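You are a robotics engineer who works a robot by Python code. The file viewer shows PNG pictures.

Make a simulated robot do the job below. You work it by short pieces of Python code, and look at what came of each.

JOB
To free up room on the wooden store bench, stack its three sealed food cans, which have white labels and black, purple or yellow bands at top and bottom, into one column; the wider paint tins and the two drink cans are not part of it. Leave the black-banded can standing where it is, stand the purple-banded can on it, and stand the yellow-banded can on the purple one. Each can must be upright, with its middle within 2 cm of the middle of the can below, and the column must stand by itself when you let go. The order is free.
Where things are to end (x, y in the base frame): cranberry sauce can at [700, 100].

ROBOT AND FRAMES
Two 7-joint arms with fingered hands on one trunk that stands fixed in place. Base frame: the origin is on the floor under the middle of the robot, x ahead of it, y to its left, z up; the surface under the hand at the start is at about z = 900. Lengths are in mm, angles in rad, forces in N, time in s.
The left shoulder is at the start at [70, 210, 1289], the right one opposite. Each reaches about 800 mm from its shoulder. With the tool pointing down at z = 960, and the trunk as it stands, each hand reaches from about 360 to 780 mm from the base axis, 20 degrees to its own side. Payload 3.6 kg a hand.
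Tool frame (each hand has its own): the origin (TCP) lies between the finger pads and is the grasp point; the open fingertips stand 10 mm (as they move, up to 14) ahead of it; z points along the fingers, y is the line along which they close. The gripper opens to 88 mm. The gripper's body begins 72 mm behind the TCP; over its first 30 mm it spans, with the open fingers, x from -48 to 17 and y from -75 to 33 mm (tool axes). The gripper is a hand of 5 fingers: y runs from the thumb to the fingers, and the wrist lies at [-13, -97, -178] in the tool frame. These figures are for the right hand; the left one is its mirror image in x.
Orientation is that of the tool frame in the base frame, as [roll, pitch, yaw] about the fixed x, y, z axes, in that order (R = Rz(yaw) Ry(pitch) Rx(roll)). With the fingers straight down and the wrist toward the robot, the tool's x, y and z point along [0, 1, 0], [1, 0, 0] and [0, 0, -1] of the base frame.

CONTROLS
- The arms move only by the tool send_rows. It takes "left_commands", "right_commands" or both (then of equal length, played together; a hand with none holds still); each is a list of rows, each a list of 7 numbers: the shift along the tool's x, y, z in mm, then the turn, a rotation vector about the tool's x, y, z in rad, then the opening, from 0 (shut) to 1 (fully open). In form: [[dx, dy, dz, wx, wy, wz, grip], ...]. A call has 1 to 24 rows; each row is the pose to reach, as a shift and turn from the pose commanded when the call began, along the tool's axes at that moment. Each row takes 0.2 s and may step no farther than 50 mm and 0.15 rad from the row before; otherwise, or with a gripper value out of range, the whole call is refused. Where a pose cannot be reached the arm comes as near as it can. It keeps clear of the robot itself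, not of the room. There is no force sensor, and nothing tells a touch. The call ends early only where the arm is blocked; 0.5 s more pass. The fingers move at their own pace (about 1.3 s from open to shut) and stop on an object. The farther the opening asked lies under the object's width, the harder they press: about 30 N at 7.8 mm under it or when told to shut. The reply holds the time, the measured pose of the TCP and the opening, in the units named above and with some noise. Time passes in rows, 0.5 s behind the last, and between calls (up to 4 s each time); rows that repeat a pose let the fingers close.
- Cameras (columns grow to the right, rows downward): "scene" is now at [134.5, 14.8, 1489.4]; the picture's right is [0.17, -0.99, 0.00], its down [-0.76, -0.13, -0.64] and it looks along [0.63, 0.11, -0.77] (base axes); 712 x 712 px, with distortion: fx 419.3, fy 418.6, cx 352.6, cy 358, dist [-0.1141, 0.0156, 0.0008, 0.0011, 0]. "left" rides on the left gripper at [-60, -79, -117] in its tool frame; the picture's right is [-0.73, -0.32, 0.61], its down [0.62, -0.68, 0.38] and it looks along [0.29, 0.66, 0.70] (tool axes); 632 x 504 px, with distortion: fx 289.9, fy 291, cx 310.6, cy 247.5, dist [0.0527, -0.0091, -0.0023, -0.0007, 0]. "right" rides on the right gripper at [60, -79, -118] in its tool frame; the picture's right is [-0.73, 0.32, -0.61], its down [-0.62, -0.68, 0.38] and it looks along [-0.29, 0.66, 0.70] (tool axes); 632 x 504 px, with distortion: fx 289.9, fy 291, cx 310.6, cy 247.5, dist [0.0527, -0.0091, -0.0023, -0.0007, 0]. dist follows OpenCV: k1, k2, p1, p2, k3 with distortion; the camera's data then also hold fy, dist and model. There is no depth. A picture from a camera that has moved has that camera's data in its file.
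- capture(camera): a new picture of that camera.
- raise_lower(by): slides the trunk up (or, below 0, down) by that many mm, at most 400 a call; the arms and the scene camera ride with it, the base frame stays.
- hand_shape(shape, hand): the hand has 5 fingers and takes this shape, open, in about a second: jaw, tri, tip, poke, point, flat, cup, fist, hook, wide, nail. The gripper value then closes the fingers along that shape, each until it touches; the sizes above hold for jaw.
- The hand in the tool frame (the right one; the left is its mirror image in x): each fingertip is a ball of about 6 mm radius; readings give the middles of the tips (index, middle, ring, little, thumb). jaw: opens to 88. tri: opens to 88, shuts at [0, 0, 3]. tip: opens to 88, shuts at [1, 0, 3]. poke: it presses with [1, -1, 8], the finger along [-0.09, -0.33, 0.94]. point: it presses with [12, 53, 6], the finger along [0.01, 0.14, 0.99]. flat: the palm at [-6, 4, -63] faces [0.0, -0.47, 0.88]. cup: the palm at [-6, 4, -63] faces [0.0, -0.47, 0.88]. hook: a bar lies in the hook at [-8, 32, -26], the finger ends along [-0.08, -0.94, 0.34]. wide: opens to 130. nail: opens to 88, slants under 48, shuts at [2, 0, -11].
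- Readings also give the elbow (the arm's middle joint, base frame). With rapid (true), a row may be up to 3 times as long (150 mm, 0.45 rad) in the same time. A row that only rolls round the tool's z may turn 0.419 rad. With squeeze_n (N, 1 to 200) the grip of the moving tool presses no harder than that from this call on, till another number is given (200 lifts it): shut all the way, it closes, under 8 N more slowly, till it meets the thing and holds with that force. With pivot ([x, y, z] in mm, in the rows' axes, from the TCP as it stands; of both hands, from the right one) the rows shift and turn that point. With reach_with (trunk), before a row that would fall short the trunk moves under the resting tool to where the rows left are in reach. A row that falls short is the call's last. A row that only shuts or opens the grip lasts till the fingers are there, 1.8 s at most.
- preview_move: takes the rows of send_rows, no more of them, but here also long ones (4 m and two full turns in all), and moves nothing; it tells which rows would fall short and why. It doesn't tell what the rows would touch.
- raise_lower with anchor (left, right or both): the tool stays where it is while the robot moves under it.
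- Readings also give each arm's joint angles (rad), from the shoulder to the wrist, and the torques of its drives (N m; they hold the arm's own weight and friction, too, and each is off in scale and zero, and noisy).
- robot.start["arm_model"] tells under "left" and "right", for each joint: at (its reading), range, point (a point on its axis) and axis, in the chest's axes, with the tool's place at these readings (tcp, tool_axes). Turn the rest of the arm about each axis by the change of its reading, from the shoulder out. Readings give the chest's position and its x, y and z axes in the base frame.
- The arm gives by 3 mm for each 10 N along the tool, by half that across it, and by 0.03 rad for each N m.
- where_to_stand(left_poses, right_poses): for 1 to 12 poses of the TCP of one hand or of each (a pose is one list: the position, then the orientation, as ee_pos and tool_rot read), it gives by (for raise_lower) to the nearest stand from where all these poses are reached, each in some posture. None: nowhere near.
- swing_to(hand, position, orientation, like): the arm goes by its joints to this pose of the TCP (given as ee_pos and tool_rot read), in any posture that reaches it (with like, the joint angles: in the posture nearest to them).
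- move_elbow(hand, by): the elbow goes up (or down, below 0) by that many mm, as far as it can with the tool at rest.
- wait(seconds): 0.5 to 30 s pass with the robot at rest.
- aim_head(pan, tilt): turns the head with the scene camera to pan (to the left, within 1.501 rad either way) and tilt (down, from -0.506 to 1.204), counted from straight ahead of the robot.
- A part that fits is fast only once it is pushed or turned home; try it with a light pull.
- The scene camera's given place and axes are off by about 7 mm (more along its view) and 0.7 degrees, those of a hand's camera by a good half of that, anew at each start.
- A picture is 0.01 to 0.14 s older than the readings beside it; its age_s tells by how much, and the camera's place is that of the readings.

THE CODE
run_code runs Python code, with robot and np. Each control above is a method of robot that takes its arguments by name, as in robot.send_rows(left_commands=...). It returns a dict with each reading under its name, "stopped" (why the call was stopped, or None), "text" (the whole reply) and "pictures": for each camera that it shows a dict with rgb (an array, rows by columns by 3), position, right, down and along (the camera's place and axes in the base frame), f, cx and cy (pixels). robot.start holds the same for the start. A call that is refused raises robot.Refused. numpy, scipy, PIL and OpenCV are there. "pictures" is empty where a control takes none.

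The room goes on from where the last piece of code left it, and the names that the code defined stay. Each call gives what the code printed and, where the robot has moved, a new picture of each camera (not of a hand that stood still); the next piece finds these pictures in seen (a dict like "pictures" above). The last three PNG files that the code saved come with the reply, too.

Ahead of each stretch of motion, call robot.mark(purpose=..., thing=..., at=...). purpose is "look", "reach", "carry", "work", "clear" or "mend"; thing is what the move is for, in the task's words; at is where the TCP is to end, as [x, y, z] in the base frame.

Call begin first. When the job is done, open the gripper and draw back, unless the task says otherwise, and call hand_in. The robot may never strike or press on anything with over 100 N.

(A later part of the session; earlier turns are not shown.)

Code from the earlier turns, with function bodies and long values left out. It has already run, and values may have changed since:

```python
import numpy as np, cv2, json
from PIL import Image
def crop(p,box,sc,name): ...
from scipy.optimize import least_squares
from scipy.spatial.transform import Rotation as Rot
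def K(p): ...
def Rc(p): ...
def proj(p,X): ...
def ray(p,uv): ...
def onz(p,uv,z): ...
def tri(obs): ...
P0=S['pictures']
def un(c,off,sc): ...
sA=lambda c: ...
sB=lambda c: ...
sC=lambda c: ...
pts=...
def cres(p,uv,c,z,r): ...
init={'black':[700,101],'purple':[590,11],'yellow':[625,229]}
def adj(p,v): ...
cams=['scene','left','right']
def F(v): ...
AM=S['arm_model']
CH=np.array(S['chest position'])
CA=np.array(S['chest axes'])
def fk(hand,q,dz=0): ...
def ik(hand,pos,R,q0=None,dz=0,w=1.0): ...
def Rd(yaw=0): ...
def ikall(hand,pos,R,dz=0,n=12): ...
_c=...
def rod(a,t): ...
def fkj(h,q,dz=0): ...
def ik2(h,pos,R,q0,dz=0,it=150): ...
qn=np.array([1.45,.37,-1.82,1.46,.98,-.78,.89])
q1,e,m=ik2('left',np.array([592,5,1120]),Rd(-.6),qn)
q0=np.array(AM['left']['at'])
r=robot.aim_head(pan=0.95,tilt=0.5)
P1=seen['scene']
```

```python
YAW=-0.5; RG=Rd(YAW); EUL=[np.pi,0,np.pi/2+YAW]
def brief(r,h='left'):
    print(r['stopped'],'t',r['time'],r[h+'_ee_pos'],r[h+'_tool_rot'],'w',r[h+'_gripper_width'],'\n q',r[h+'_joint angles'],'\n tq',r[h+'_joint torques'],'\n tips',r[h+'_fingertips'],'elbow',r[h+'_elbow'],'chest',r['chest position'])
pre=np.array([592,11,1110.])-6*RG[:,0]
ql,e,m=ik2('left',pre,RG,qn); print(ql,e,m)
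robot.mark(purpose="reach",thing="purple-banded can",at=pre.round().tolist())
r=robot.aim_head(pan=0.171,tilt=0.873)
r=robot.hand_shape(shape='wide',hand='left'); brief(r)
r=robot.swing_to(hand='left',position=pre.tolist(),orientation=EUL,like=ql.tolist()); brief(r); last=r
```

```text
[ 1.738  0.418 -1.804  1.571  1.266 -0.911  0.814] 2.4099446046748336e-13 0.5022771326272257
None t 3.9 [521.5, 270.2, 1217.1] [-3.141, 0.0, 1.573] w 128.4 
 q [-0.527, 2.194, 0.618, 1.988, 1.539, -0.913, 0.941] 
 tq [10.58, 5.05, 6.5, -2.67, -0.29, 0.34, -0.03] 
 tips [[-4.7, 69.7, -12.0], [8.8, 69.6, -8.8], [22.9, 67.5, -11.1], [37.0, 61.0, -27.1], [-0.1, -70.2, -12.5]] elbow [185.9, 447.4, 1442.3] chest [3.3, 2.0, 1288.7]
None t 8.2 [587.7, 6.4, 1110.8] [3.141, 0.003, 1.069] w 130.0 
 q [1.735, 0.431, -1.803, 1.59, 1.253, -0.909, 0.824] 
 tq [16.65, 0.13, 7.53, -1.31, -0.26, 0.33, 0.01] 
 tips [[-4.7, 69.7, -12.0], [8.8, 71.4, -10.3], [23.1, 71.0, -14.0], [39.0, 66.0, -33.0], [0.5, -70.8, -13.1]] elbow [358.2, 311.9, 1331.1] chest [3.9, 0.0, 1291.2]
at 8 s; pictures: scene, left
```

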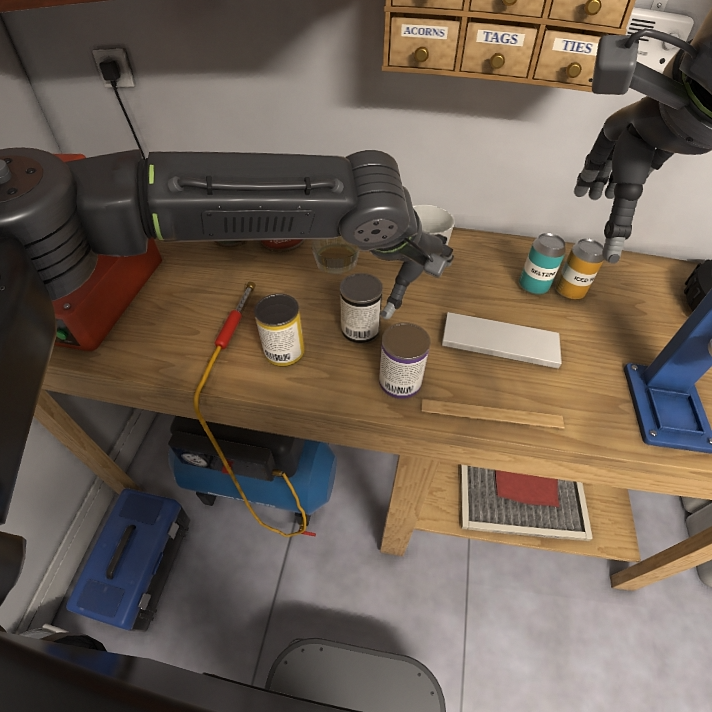

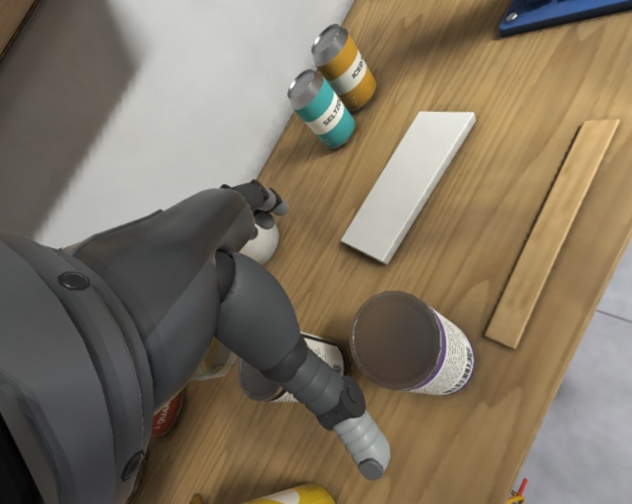

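```python
P2=dict(seen); print({a:b for a,b in P2['left'].items() if a!='rgb'})
def circ(c,z,r,n=90):
    t=np.linspace(0,2*np.pi,n);return np.c_[c[0]+r*np.cos(t),c[1]+r*np.sin(t),np.full(n,z)]
def overlay(p,box,sc,name,curves=(),marks=()):
    im=np.array(Image.fromarray(np.asarray(p['rgb']).astype(np.uint8)).crop(box).resize(((box[2]-box[0])*sc,(box[3]-box[1])*sc),Image.BICUBIC))
    tf=lambda uv:((uv-np.array(box[:2])+.5)*sc-.5)
    for C in curves:
        for u in tf(proj(p,C)): cv2.circle(im,tuple(int(round(a)) for a in u),1,(0,255,0),-1)
    for X in marks:
        u=tf(proj(p,X))[0]; cv2.drawMarker(im,tuple(int(round(a)) for a in u),(255,0,0),cv2.MARKER_CROSS,14,1)
    Image.fromarray(im).save(name)
def pose(r,h='left'): return np.array(r[h+'_ee_pos']),Rot.from_euler('xyz',r[h+'_tool_rot']).as_matrix()
pp,RR=pose(last); tips=np.array(last['left_fingertips'])@RR.T+pp
overlay(P2['left'],(330,275,490,410),6,'a.png')
overlay(P2['left'],(220,170,500,500),3,'b.png',[circ((592,11),1002,38.3),circ((592,11),895,38),circ((703.7,101.7),1002,38.3)],tips)
```

```text
{'position': array([ 491.4,   -8.8, 1227. ]), 'right': array([-0.633, -0.482, -0.606]), 'down': array([-0.296,  0.874, -0.385]), 'along': array([ 0.715, -0.065, -0.696]), 'f': 289.9, 'cx': 310.6, 'cy': 247.5, 'fy': 291.0, 'dist': array([ 0.053, -0.009, -0.002, -0.001,  0.   ]), 'model': 'radial', 'age_s': 0.038}
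at 8 s; pictures: a.png, b.png
```

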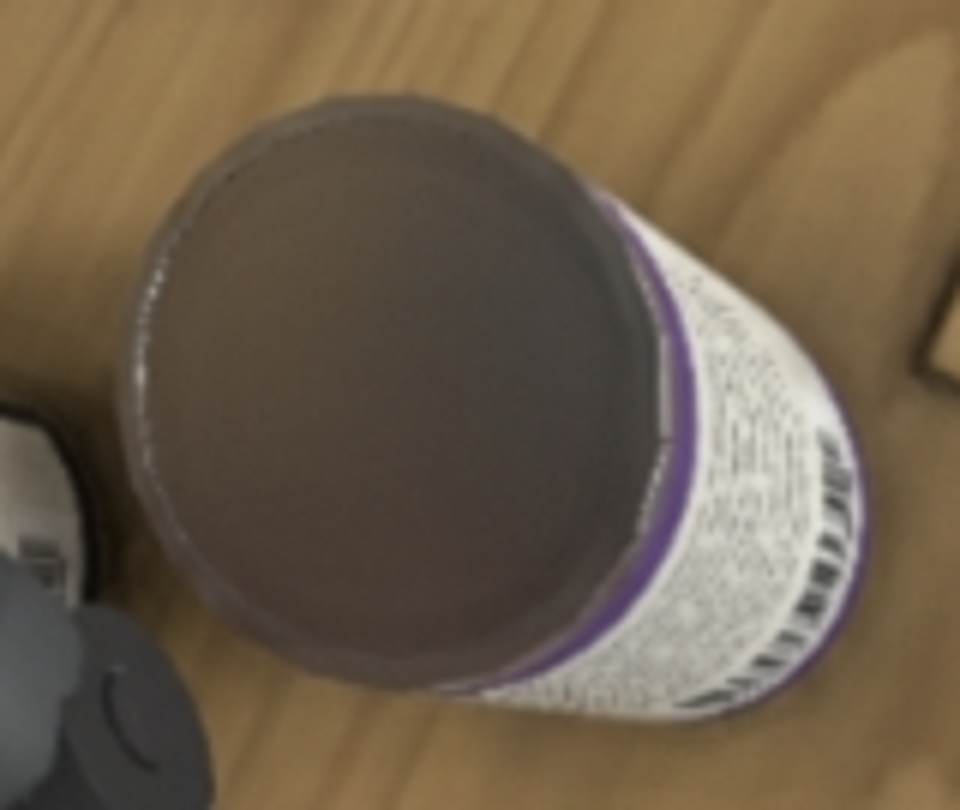

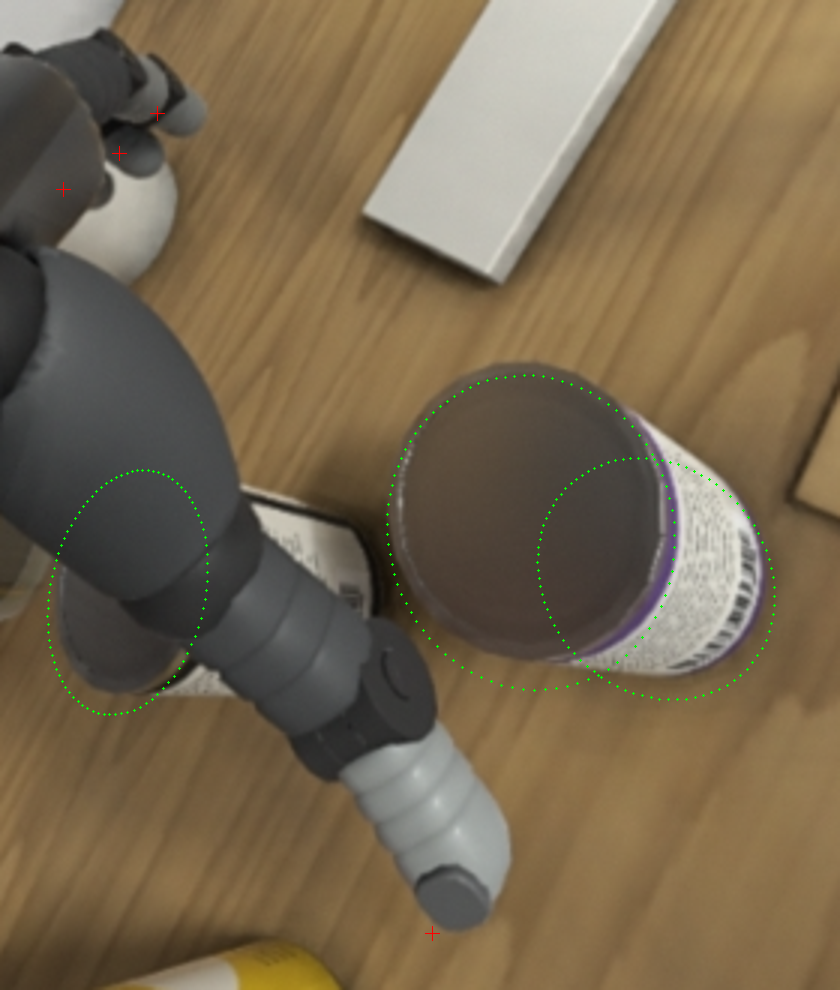

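```python
crop(P2['left'],(330,100,632,360),4,'a.png')
crop(P2['scene'],(370,290,580,440),5,'b.png')
crop(P0['right'],(90,200,300,390),5,'c.png')
```

```text
at 8 s; pictures: a.png, b.png, c.png
```

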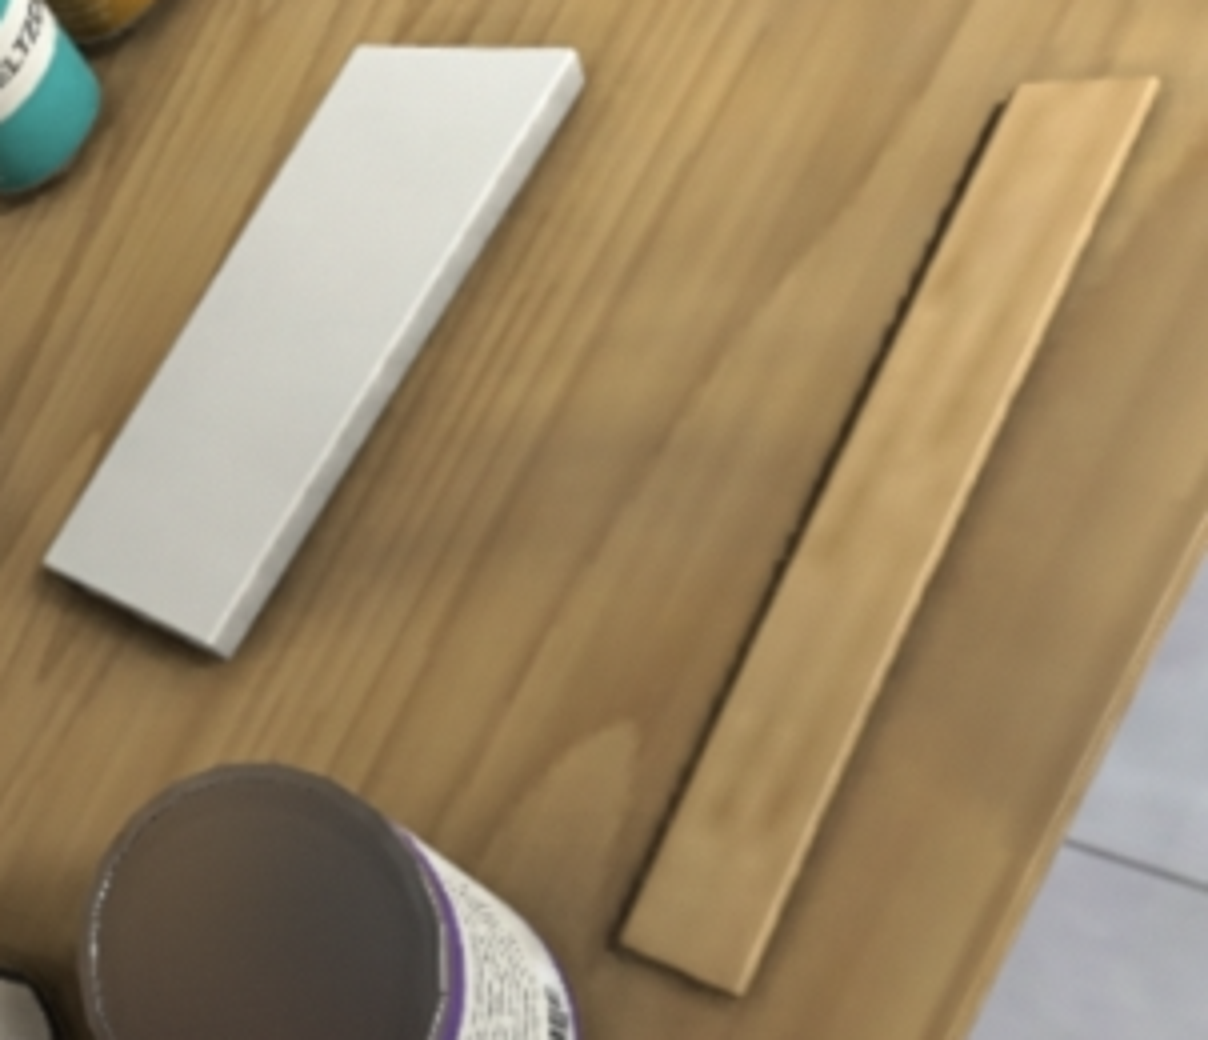

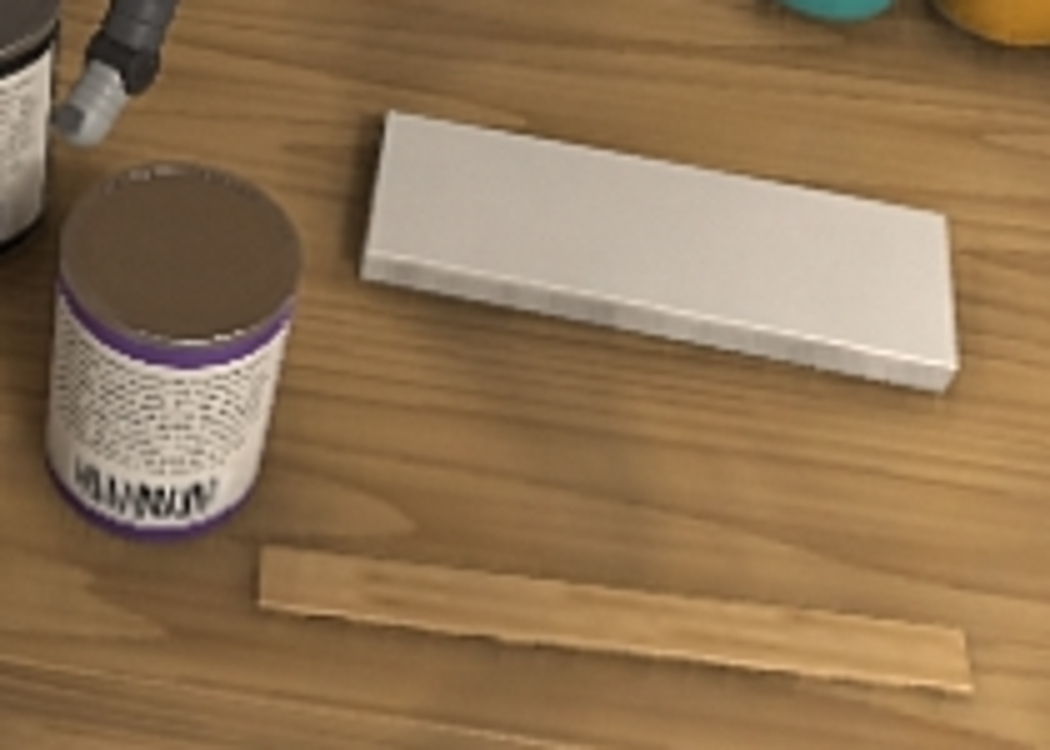

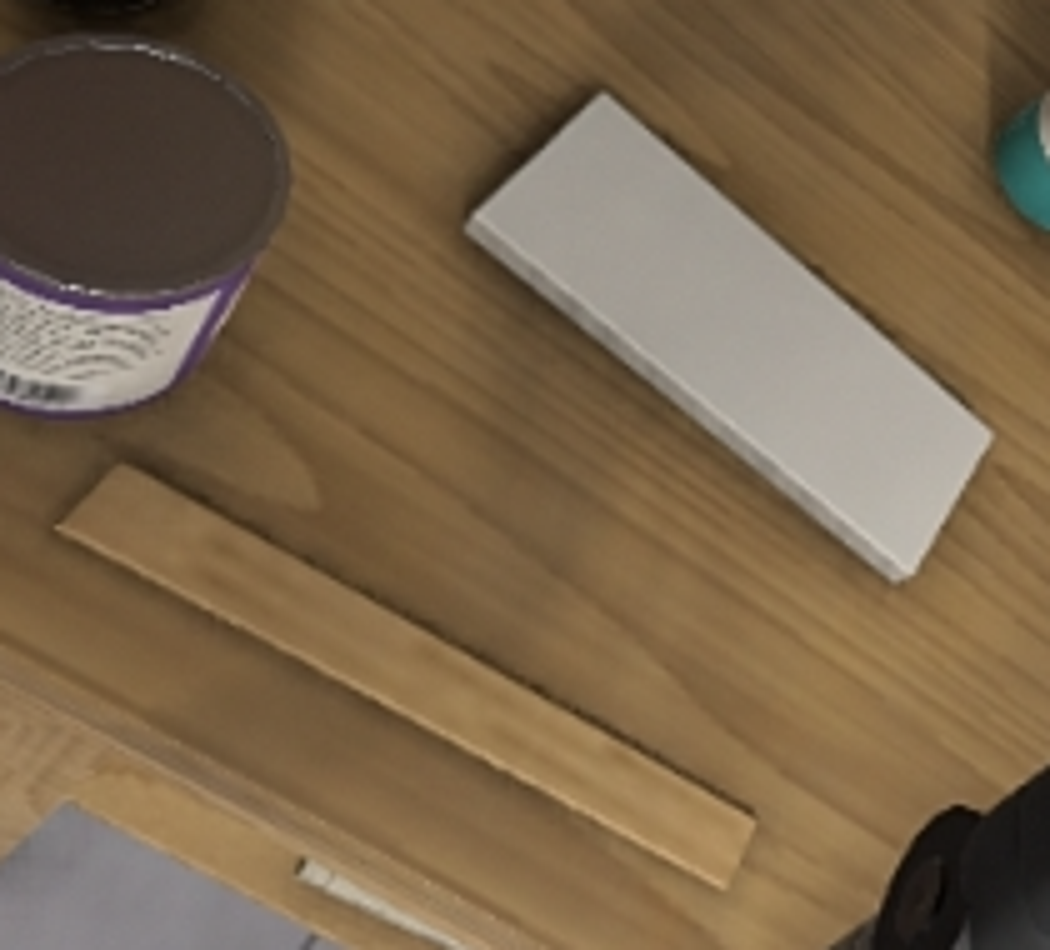

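```python
views={'s0':('scene',P0['scene']),'l0':('left',P0['left']),'r0':('right',P0['right']),'s1':('scene',P1),'s2':('scene',P2['scene']),'l2':('left',P2['left'])}
a_=lambda c:un(c,(330,100),4); b_=lambda c:un(c,(370,290),5); c_=lambda c:un(c,(90,200),5)
LM={ # slab top corners: far-left, far-right, near-right, near-left; bottom near-left ; lath corners
'sFL':{'l2':a_((45,563)),'s2':b_((388,111)),'r0':c_((604,90))},
'sFR':{'l2':a_((357,44)),'s2':b_((947,214)),'r0':c_((995,436))},
'sNR':{'l2':a_((574,48)),'s2':b_((958,368)),'r0':c_((914,573))},
'sNL':{'l2':a_((212,646)),'s2':b_((364,250)),'r0':c_((472,214)),'l0':sB((937,70))},
'sNLb':{'l2':a_((228,659)),'s2':b_((361,278)),'r0':c_((465,230)),'l0':sB((937,98))},
'lFL':{'l2':a_((620,943)),'s2':b_((261,546)),'r0':c_((121,462))},
'lFR':{'l2':a_((1017,85)),'s2':b_((963,629)),'r0':c_((756,821))},
'lNR':{'l2':a_((1158,77)),'s2':b_((972,690)),'r0':c_((726,888))},
'lNL':{'l2':a_((742,994)),'s2':b_((260,603)),'r0':c_((56,527))}}
E={n:{{'scene':'s0','left':'l0','right':'r0'}[c]:e for c,e in d.items()} for n,d in pts.items()}
d_=lambda c:un(c,(330,275),6); e_=lambda c:un(c,(500,480),4); f_=lambda c:un(c,(220,170),3)
E['purple']['l2']=dict(top=d_([(118,390),(140,270),(200,172),(285,112),(390,94),(490,118),(580,180),(645,280),(674,400),(655,520),(590,620),(500,675),(400,690),(290,665),(190,580),(135,480)]),bot=d_([(845,425),(872,520),(850,615),(790,685),(720,718)]))
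E['purple']['s2']=dict(top=b_([(59,255),(75,205),(120,172),(175,162),(235,175),(283,208),(302,258),(286,305),(240,338),(190,346),(130,333),(80,298)]),bot=b_([(48,485),(80,522),(145,541),(205,533),(250,500)]))
E['black']['l2']=dict(top=f_([(60,610),(68,655),(90,683),(120,693),(155,683),(185,655)]),bot=f_([(362,525),(380,570),(380,610)]))
E['yellow']['s1']=dict(top=e_([(165,180),(185,138),(240,122),(300,138),(350,175),(370,225),(352,268),(300,286),(240,272),(188,232)]),bot=e_([(107,365),(135,412),(185,441),(230,446),(268,432)]))
E['black']['s1']=dict(top=e_([(578,285),(595,243),(650,227),(715,243),(770,285),(798,345),(778,394),(725,408),(660,388),(600,340)]),bot=e_([(484,440),(505,500),(555,545),(610,562),(650,555)]))
# thumb tip (ball middle) seen in hand camera
TIP={'l2':(tips[4],f_((458,897)))}
def bundle(verbose=True):
    vk=list(views); lk=list(LM); ck=list(E)
    def unpack(v):
        i=18; pv={}
        for k in vk:
            c,p=views[k]; j=cams.index(c); pv[k]=adj(p,v[6*j:6*j+6]+v[i:i+6]); i+=6
        L={k:v[i+3*j:i+3*j+3] for j,k in enumerate(lk)}; i+=3*len(lk)
        zt=v[i]; i+=1
        C={k:v[i+4*j:i+4*j+4] for j,k in enumerate(ck)}
        return pv,L,zt,C
    def F(v):
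        pv,L,zt,C=unpack(v); res=[]
        for i,c in enumerate(cams):
            s=1 if c=='scene' else .6
            res+=list(v[6*i:6*i+3]/(np.array([4,4,6])*s))+list(v[6*i+3:6*i+6]/(0.008*s))
        for j in range(len(vk)): res+=list(v[18+6*j:24+6*j]/np.array([.7,.7,.7,.002,.002,.002]))
        res.append((zt-900)/8); res.append((L['sNLb'][2]-zt)/1.)
        for k in lk:
            for w,uv in LM[k].items(): res+=list((proj(pv[w],L[k])[0]-uv)/.5)
        for n in ck:
            x,y,h,r=C[n]
            for w,e in E[n].items():
                sc=np.linalg.norm(pv[w]['position']-[x,y,zt+h])/pv[w]['f']
                res+=list(cres(pv[w],e['top'],[x,y],zt+h,r)/(.7*sc))
                if len(e.get('bot',[])): res+=list(cres(pv[w],e['bot'],[x,y],zt,r-.5)/(1.2*sc))
        for w,(X,uv) in TIP.items(): res+=list((proj(pv[w],X)[0]-uv)/5)
        return np.array(res)
    v0=np.r_[np.zeros(18+6*len(vk)),np.concatenate([tri([(views[w][1],uv) for w,uv in LM[k].items()])[0] for k in lk]),897,np.concatenate([init[n]+[105,38] for n in ck])]
    r=least_squares(F,v0,x_scale='jac',loss='soft_l1',f_scale=2); pv,L,zt,C=unpack(r.x)
    sd=np.sqrt(np.diag(np.linalg.inv(r.jac.T@r.jac)))
    if verbose:
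        print(r.x[:18].reshape(3,6)); print('zt',zt,'rms',np.sqrt(np.mean(r.fun**2)),'max',np.abs(r.fun).max()); print(C); print(sd[-4*len(ck)-1:]); print({k:x.round(1) for k,x in L.items()})
    return r.x[:18].reshape(3,6),zt,C,pv
CAL,ZT,CANS,PV=bundle()
for w,(X,uv) in TIP.items(): print(proj(PV[w],X)[0]-uv)
```

```text
[[ 2.766 -7.939  7.484  0.007  0.007  0.014]
 [-2.083 -0.156 -4.19   0.006 -0.001 -0.004]
 [ 0.036  1.303  4.321  0.006 -0.001 -0.001]]
zt 891.087692795504 rms 0.6640261891507813 max 2.7031595194773277
{'black': array([708.07 , 101.344, 106.757,  39.147]), 'purple': array([595.391,  10.022, 108.205,  38.435]), 'yellow': array([626.015, 232.182, 107.19 ,  38.558])}
[3.532 2.502 1.89  0.942 0.314 2.02  1.484 1.215 0.283 2.213 2.1   1.162 0.313]
{'sFL': array([776.5, -65. , 901.1]), 'sFR': array([ 758.8, -286.5,  905.2]), 'sNR': array([ 680. , -280.9,  904.6]), 'sNL': array([694.9, -59. , 903.9]), 'sNLb': array([694.7, -59.8, 890.5]), 'lFL': array([562.1, -31.6, 892.4]), 'lFR': array([ 571., -273.,  893.]), 'lNR': array([ 546.1, -273.2,  894.3]), 'lNL': array([536.5, -32.6, 896.7])}
[-4.717 -0.712]
at 8 s; pictures: none, as the robot has not moved
```

```python
cmd=dict(p=pre.copy(),R=RG.copy(),g=1.0)
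def rows_for(path):
    out=[]
    for p,R,g in path:
        out.append([*(cmd['R'].T@(np.array(p)-cmd['p'])),*Rot.from_matrix(cmd['R'].T@R).as_rotvec(),g])
    return [[float(round(x,4)) for x in r] for r in out]
def go(path,**kw):
    global last
    r=robot.send_rows(left_commands=rows_for(path),**kw); last=r
    if r['stopped'] is None: cmd.update(p=np.array(path[-1][0],float),R=path[-1][1],g=path[-1][2])
    brief(r); print(' cmd',cmd['p'].round(1),'err',(np.array(r['left_ee_pos'])-cmd['p']).round(1)); return r
def line(p1,n,g1=None,R1=None,p0=None,g0=None,R0=None):
    p0=cmd['p'] if p0 is None else p0; g0=cmd['g'] if g0 is None else g0; R0=cmd['R'] if R0 is None else R0
    g1=g0 if g1 is None else g1; R1=R0 if R1 is None else R1
    w=Rot.from_matrix(R1@R0.T).as_rotvec(); o=[]
    for k in range(1,n+1):
        s=k/n; s=.35*s+.65*(3*s*s-2*s**3)
        o.append((p0+(np.array(p1)-p0)*s,Rot.from_rotvec(w*s).as_matrix()@R0,g0+(g1-g0)*s))
    return o
gp=np.array([594,10,976.])-6*RG[:,0]
path=line(gp,6,g1=0.82)
print(robot.preview_move(left_commands=rows_for(path))['text'])
robot.mark(purpose="reach",thing="purple-banded can",at=gp.round().tolist())
r=go(path)
```

```text
every row is in reach
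left fingertips at the last pose, as now bent (base frame): [[650.0, -33.0, 988.0], [658.0, -21.0, 987.0], [664.0, -9.0, 990.0], [668.0, 7.0, 1009.0], [529.0, 39.0, 989.0]]
None t 9.9 [588.7, 5.8, 975.9] [3.141, 0.004, 1.069] w 106.4 
 q [1.506, 0.368, -1.911, 1.473, 0.995, -0.726, 0.946] 
 tq [14.84, -1.11, 6.45, -1.35, -0.32, 0.5, -0.02] 
 tips [[-4.4, 57.3, -2.3], [8.7, 59.0, -2.5], [23.0, 55.4, -3.3], [36.0, 53.4, -19.4], [0.7, -56.7, -3.1]] elbow [365.0, 293.0, 1261.3] chest [3.0, -0.2, 1289.1]
 cmd [591.1   4.7 976. ] err [-2.4  1.1 -0.1]
at 10 s; pictures: scene, left
```

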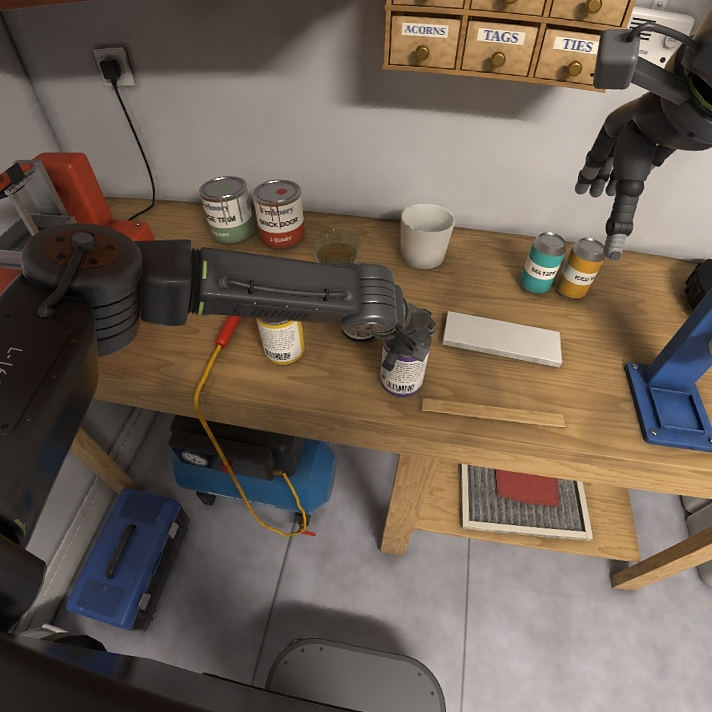

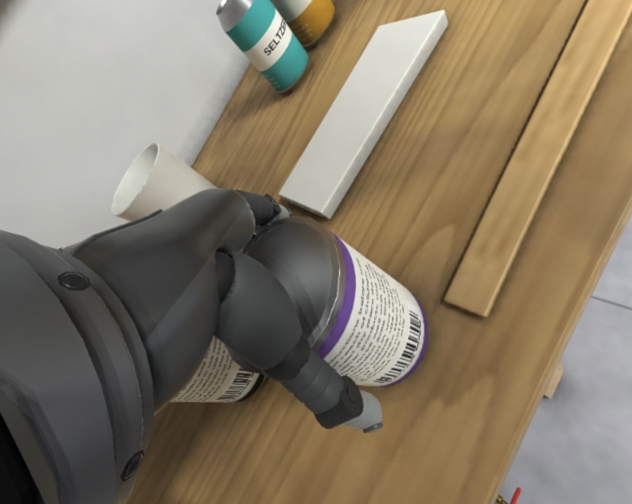

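```python
P3=dict(seen); R3=last
crop(P3['left'],(230,180,450,440),4,'a.png')
crop(P3['left'],(270,0,632,330),3,'b.png')
pp,RR=pose(last); tips3=np.array(last['left_fingertips'])@RR.T+pp
x,y,h,rr=CANS['purple']
overlay(adj(P3['left'],CAL[1]),(230,180,450,440),4,'c.png',[circ((x,y),ZT+h,rr),circ((x,y),ZT,rr-.5)],tips3)
```

```text
at 10 s; pictures: a.png, b.png, c.png
```

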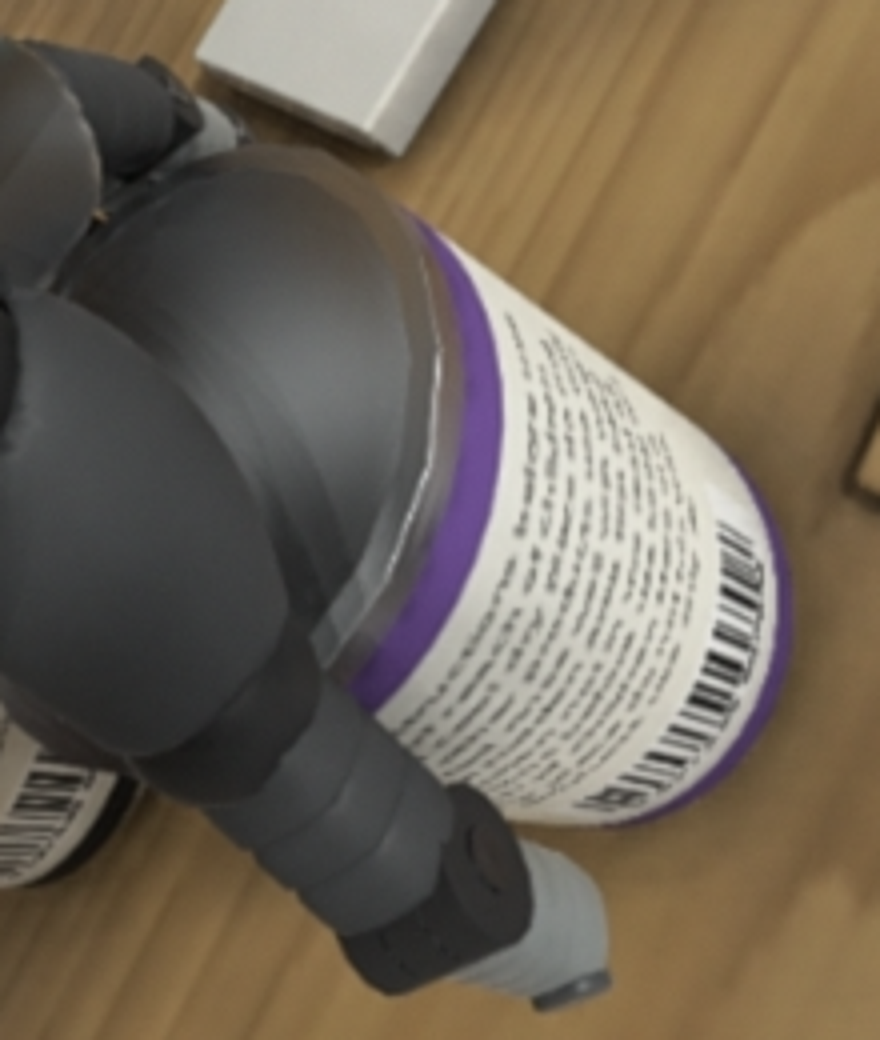

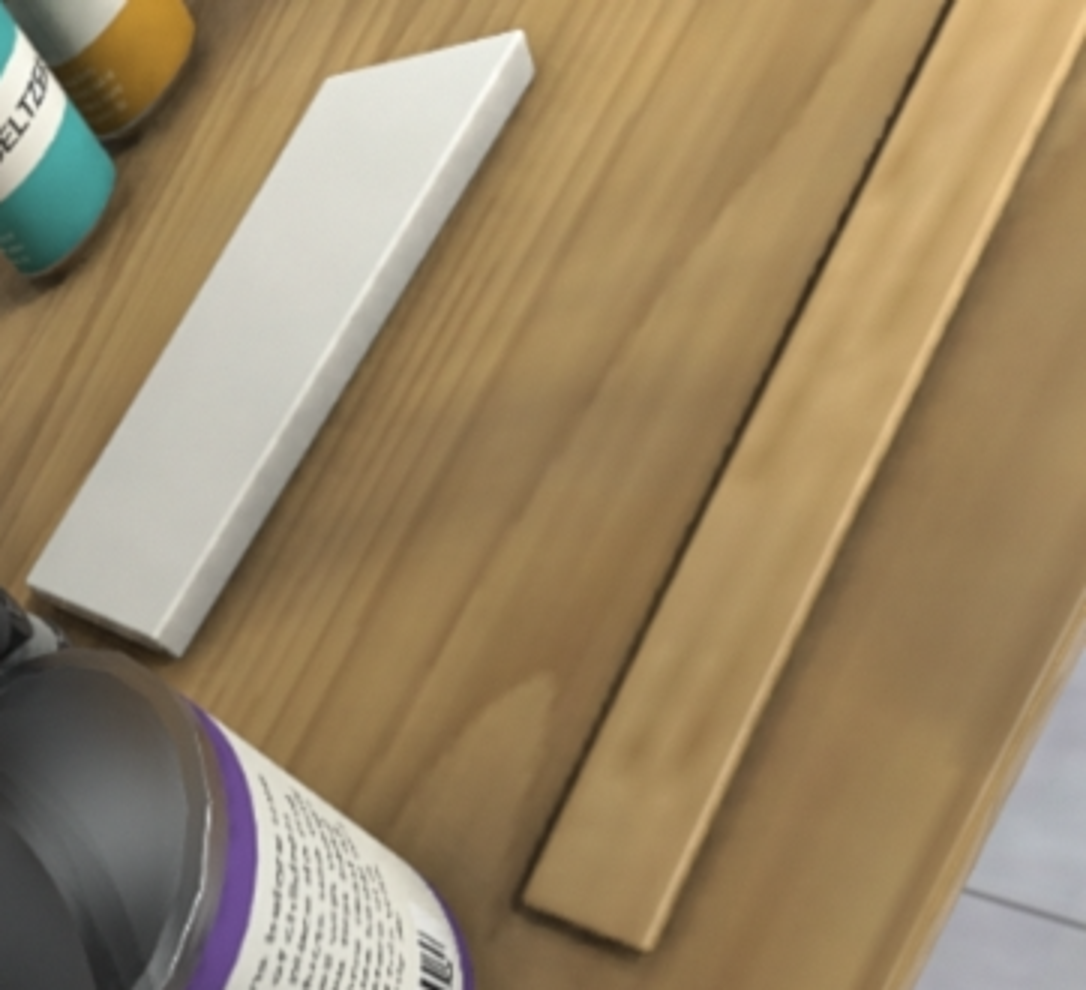

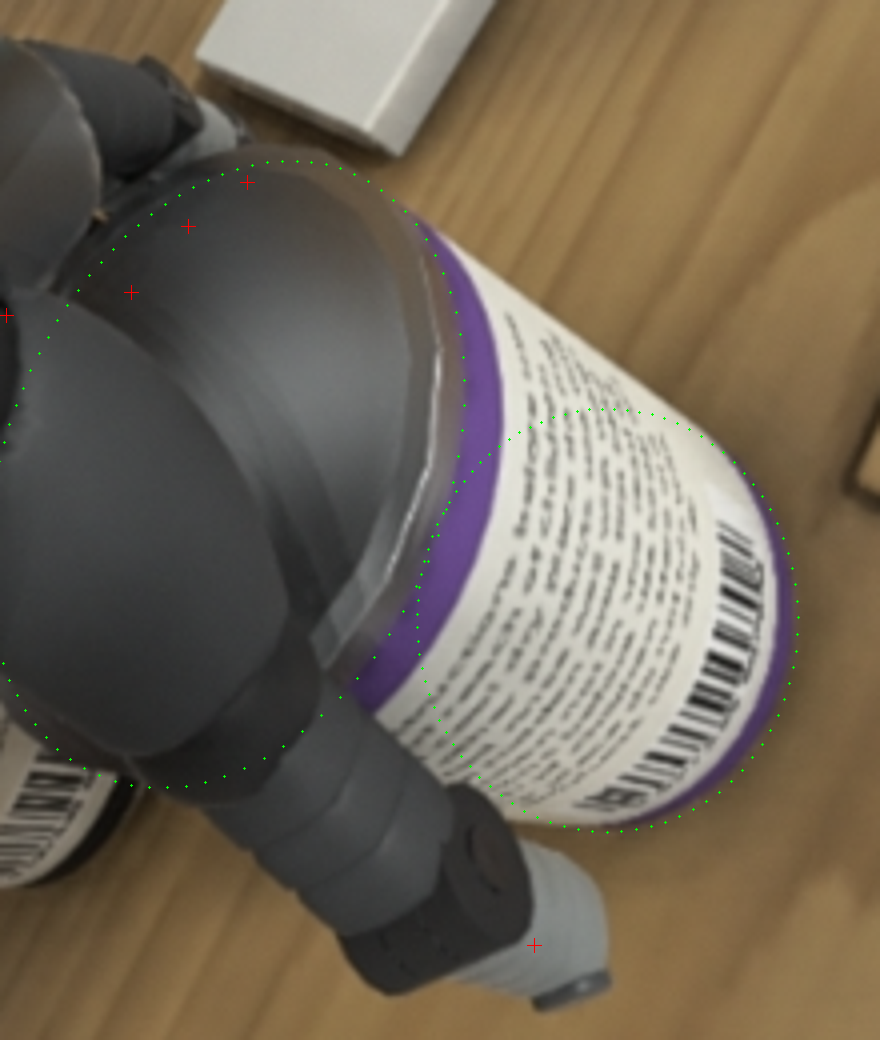

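```python
views['l3']=('left',P3['left']); TIP={}
g_=lambda c:un(c,(270,0),3); h_=lambda c:un(c,(230,180),4)
for k,c in dict(sFL=(27,583),sFR=(327,78),sNR=(522,30),sNL=(160,640),sNLb=(179,657),lFL=(524,902),lNL=(652,950)).items(): LM[k]['l3']=g_(c)
E['purple']['l3']=dict(top=h_([(75,275),(130,200),(200,160),(275,142),(335,158),(395,205),(435,270),(455,350),(450,450),(425,540),(380,625),(100,768),(40,738)]),bot=h_([(755,485),(785,555),(793,630),(775,710),(735,775),(680,812),(620,827)]))
CAL,ZT,CANS,PV=bundle()
pp,RR=pose(R3); x,y,h,rr=CANS['purple']; print('top centre in tool',RR.T@(np.array([x,y,ZT+h])-pp))
```

```text
[[ 4.041 -7.884  6.989  0.009  0.009  0.012]
 [ 0.33   0.722 -7.827  0.006 -0.003 -0.005]
 [-0.636  2.786  2.782  0.009  0.001 -0.001]]
zt 895.9826332309576 rms 0.799235123468888 max 5.156229833782493
{'black': array([700.553,  99.726, 105.679,  38.649]), 'purple': array([589.069,   9.254, 107.636,  37.887]), 'yellow': array([619.558, 229.322, 106.339,  38.116])}
[3.578 3.246 2.145 0.894 0.298 2.693 1.874 1.065 0.231 2.952 2.155 1.154 0.293]
{'sFL': array([766.1, -64.4, 907.8]), 'sFR': array([ 750.2, -283.5,  909.7]), 'sNR': array([ 672. , -277.9,  909.6]), 'sNL': array([687.7, -59.3, 906.9]), 'sNLb': array([686.9, -59.3, 895.4]), 'lFL': array([556.3, -31.3, 895.7]), 'lFR': array([ 564.6, -270.5,  897.4]), 'lNR': array([ 540. , -270.7,  898.7]), 'lNL': array([530.6, -32.3, 899.9])}
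top centre in tool [  3.095  -1.322 -27.732]
at 10 s; pictures: none, as the robot has not moved
```

```python
r=go([(cmd['p'],RG,0.0)],squeeze_n=30); R4=r
```

```text
None t 11.2 [591.2, 4.3, 974.5] [3.141, 0.003, 1.069] w 98.2 
 q [1.506, 0.367, -1.911, 1.471, 0.993, -0.726, 0.946] 
 tq [13.83, -0.19, 4.92, -0.93, 0.01, 0.1, -0.1] 
 tips [[-5.7, 54.9, -0.3], [8.9, 42.4, 2.7], [23.2, 39.8, -0.5], [35.2, 32.4, -9.0], [0.2, -65.2, -6.5]] elbow [365.0, 293.0, 1261.3] chest [3.0, -1.5, 1288.0]
 cmd [591.1   4.7 976. ] err [ 0.1 -0.4 -1.5]
at 11 s; pictures: scene, left
```

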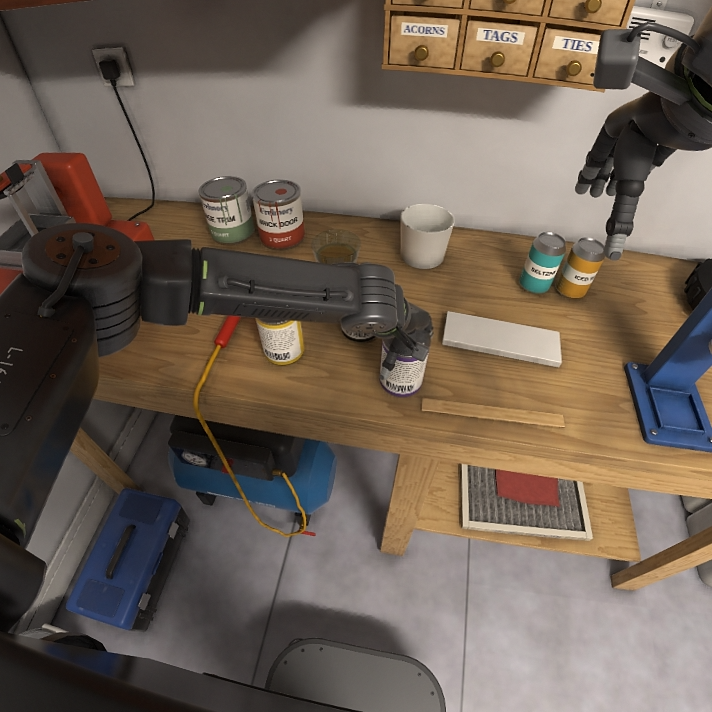

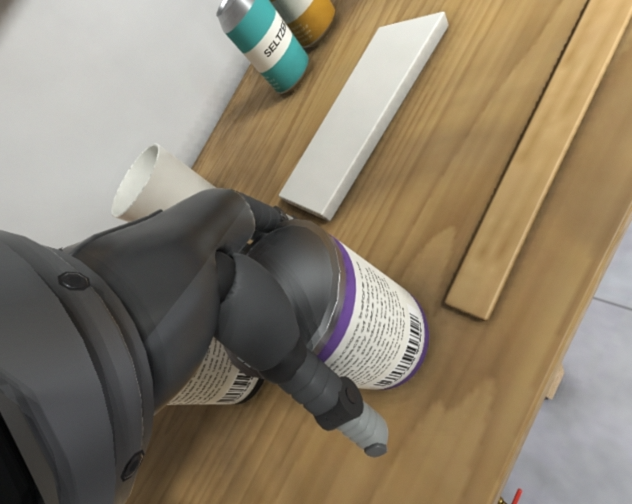

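```python
P4=dict(seen)
def cropg(p,box,sc,name,gam=.6):
    a=np.asarray(p['rgb']).astype(float)/255; q=dict(rgb=(a**gam*255)); crop(q,box,sc,name)
cropg(P4['left'],(180,170,450,470),4,'a.png')
cropg(P3['left'],(180,170,450,470),4,'b.png')
cropg(P4['scene'],(350,280,460,405),8,'c.png')
```

```text
at 11 s; pictures: a.png, b.png, c.png
```

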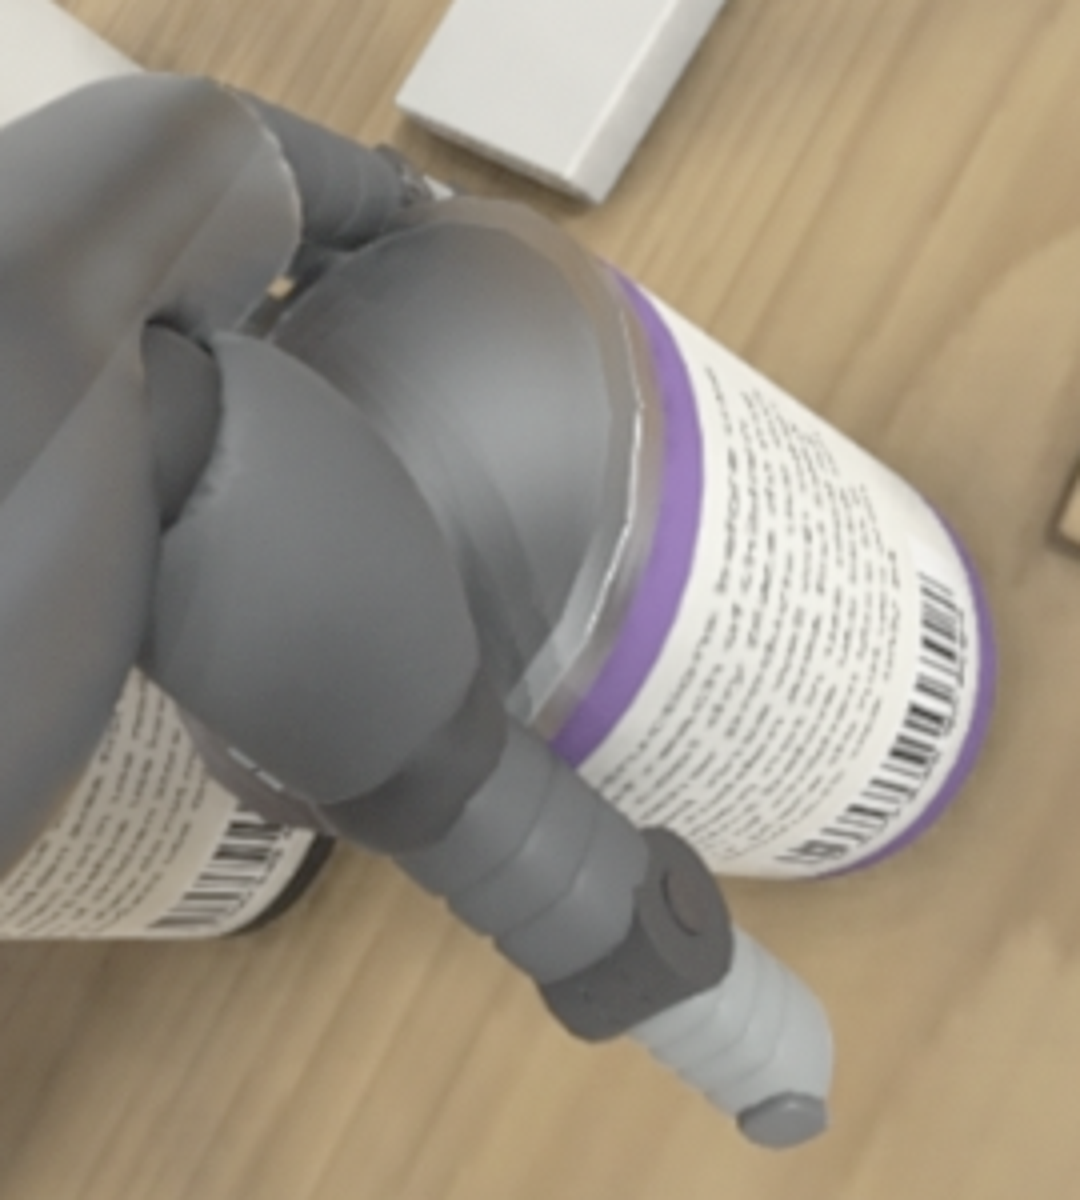

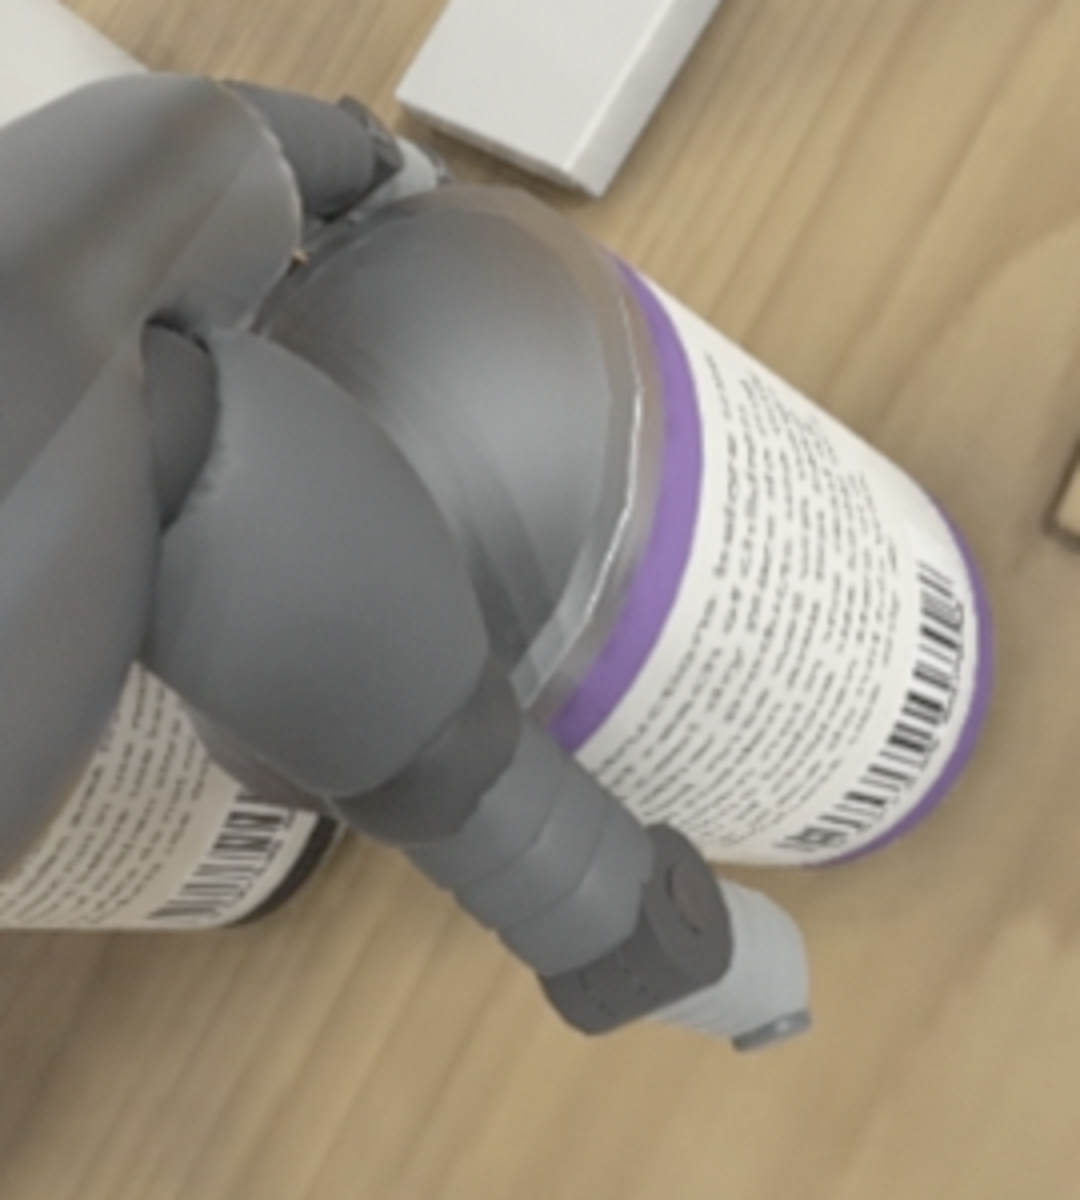

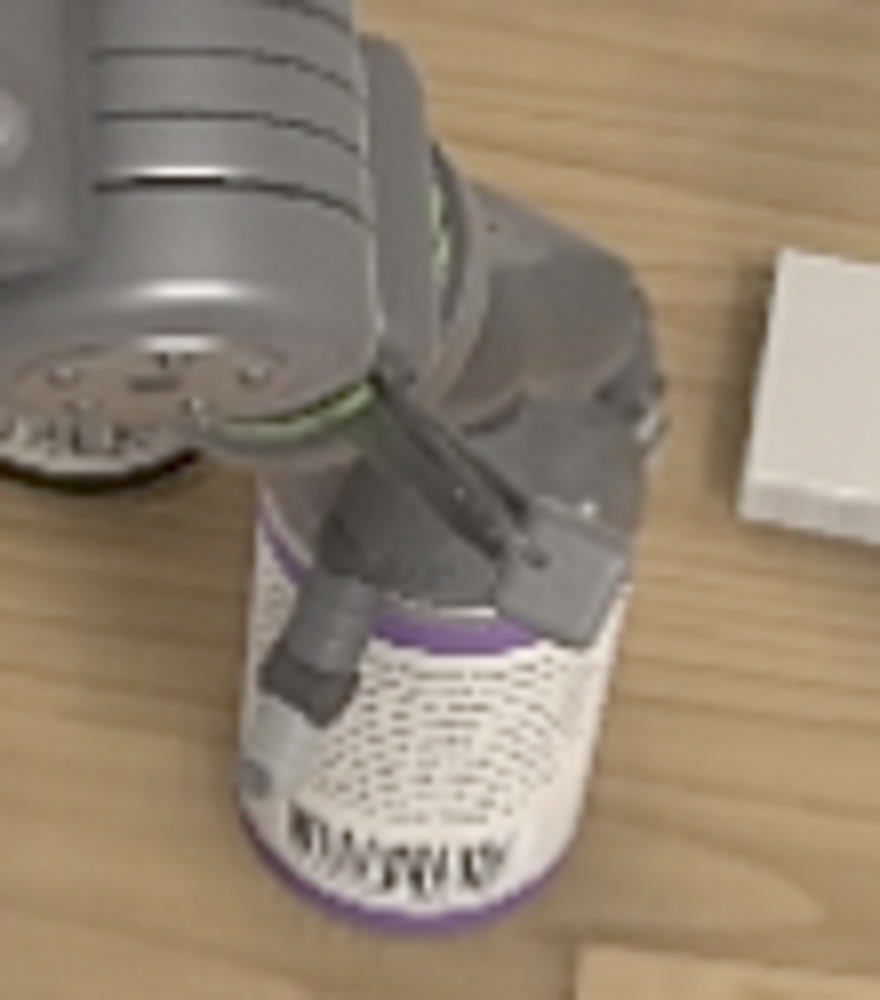

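```python
def toolcam(p,r,cal=None):
    q=adj(p,CAL[1] if cal is None else cal); pp,RR=pose(r); o=dict(q)
    o['position']=RR.T@(q['position']-pp)
    for k in('right','down','along'): o[k]=RR.T@q[k]
    return o
def onx(p,uv,x=0):
    d=ray(p,uv); return p['position']+d*((x-p['position'][0])/d[:,0])[:,None]
tc=toolcam(P4['left'],R4); print(tc['position'])
k_=lambda c:un(c,(180,170),4)
for nm,c in dict(mcp=(420,765),prox=(530,865),ip=(635,935),dist=(735,1020),tip=(775,1080),mcp_in=(505,715),prox_in=(580,768),ip_in=(660,830),dist_in=(790,965)).items(): print('closed',nm,onx(tc,k_(c)).round(1))
for nm,c in dict(mcp=(430,765),ip=(635,930),tip=(760,980)).items(): print('106',nm,onx(tc,k_(c)).round(1))
cropg(P0['left'],(180,170,450,470),4,'a.png')
# grid on the x=0 plane
im=np.array(Image.open('a.png'))
for y in range(-70,-9,10):
    U=(proj(tc,np.array([[0,y,z] for z in range(-70,11,2)]))-[180,170]+.5)*4
    cv2.polylines(im,[U.astype(np.int32)],False,(0,255,0),1); cv2.putText(im,f'y{y}',tuple(U[-1].astype(int).tolist()),0,.6,(0,120,0),2)
for z in range(-70,11,10):
    U=(proj(tc,np.array([[0,y,z] for y in range(-70,-9,2)]))-[180,170]+.5)*4
    cv2.polylines(im,[U.astype(np.int32)],False,(255,0,0),1); cv2.putText(im,f'z{z}',tuple(U[-1].astype(int).tolist()),0,.6,(255,0,0),2)
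Image.fromarray(im).save('a.png')
```

```text
[ -61.762  -85.792 -125.05 ]
closed mcp [[  0.  -42.7 -43. ]]
closed prox [[  0.  -51.  -31.4]]
closed ip [[  0.  -57.  -18.1]]
closed dist [[  0.  -64.8  -5.7]]
closed tip [[  0.  -70.1  -2.7]]
closed mcp_in [[  0.  -35.6 -27.1]]
closed prox_in [[  0.  -40.2 -16.6]]
closed ip_in [[ -0. -46.  -5.]]
closed dist_in [[  0.  -59.9  11.6]]
106 mcp [[  0.  -42.6 -41.6]]
106 ip [[  0.  -56.5 -17.8]]
106 tip [[  0.  -61.3   3. ]]
at 11 s; pictures: a.png
```

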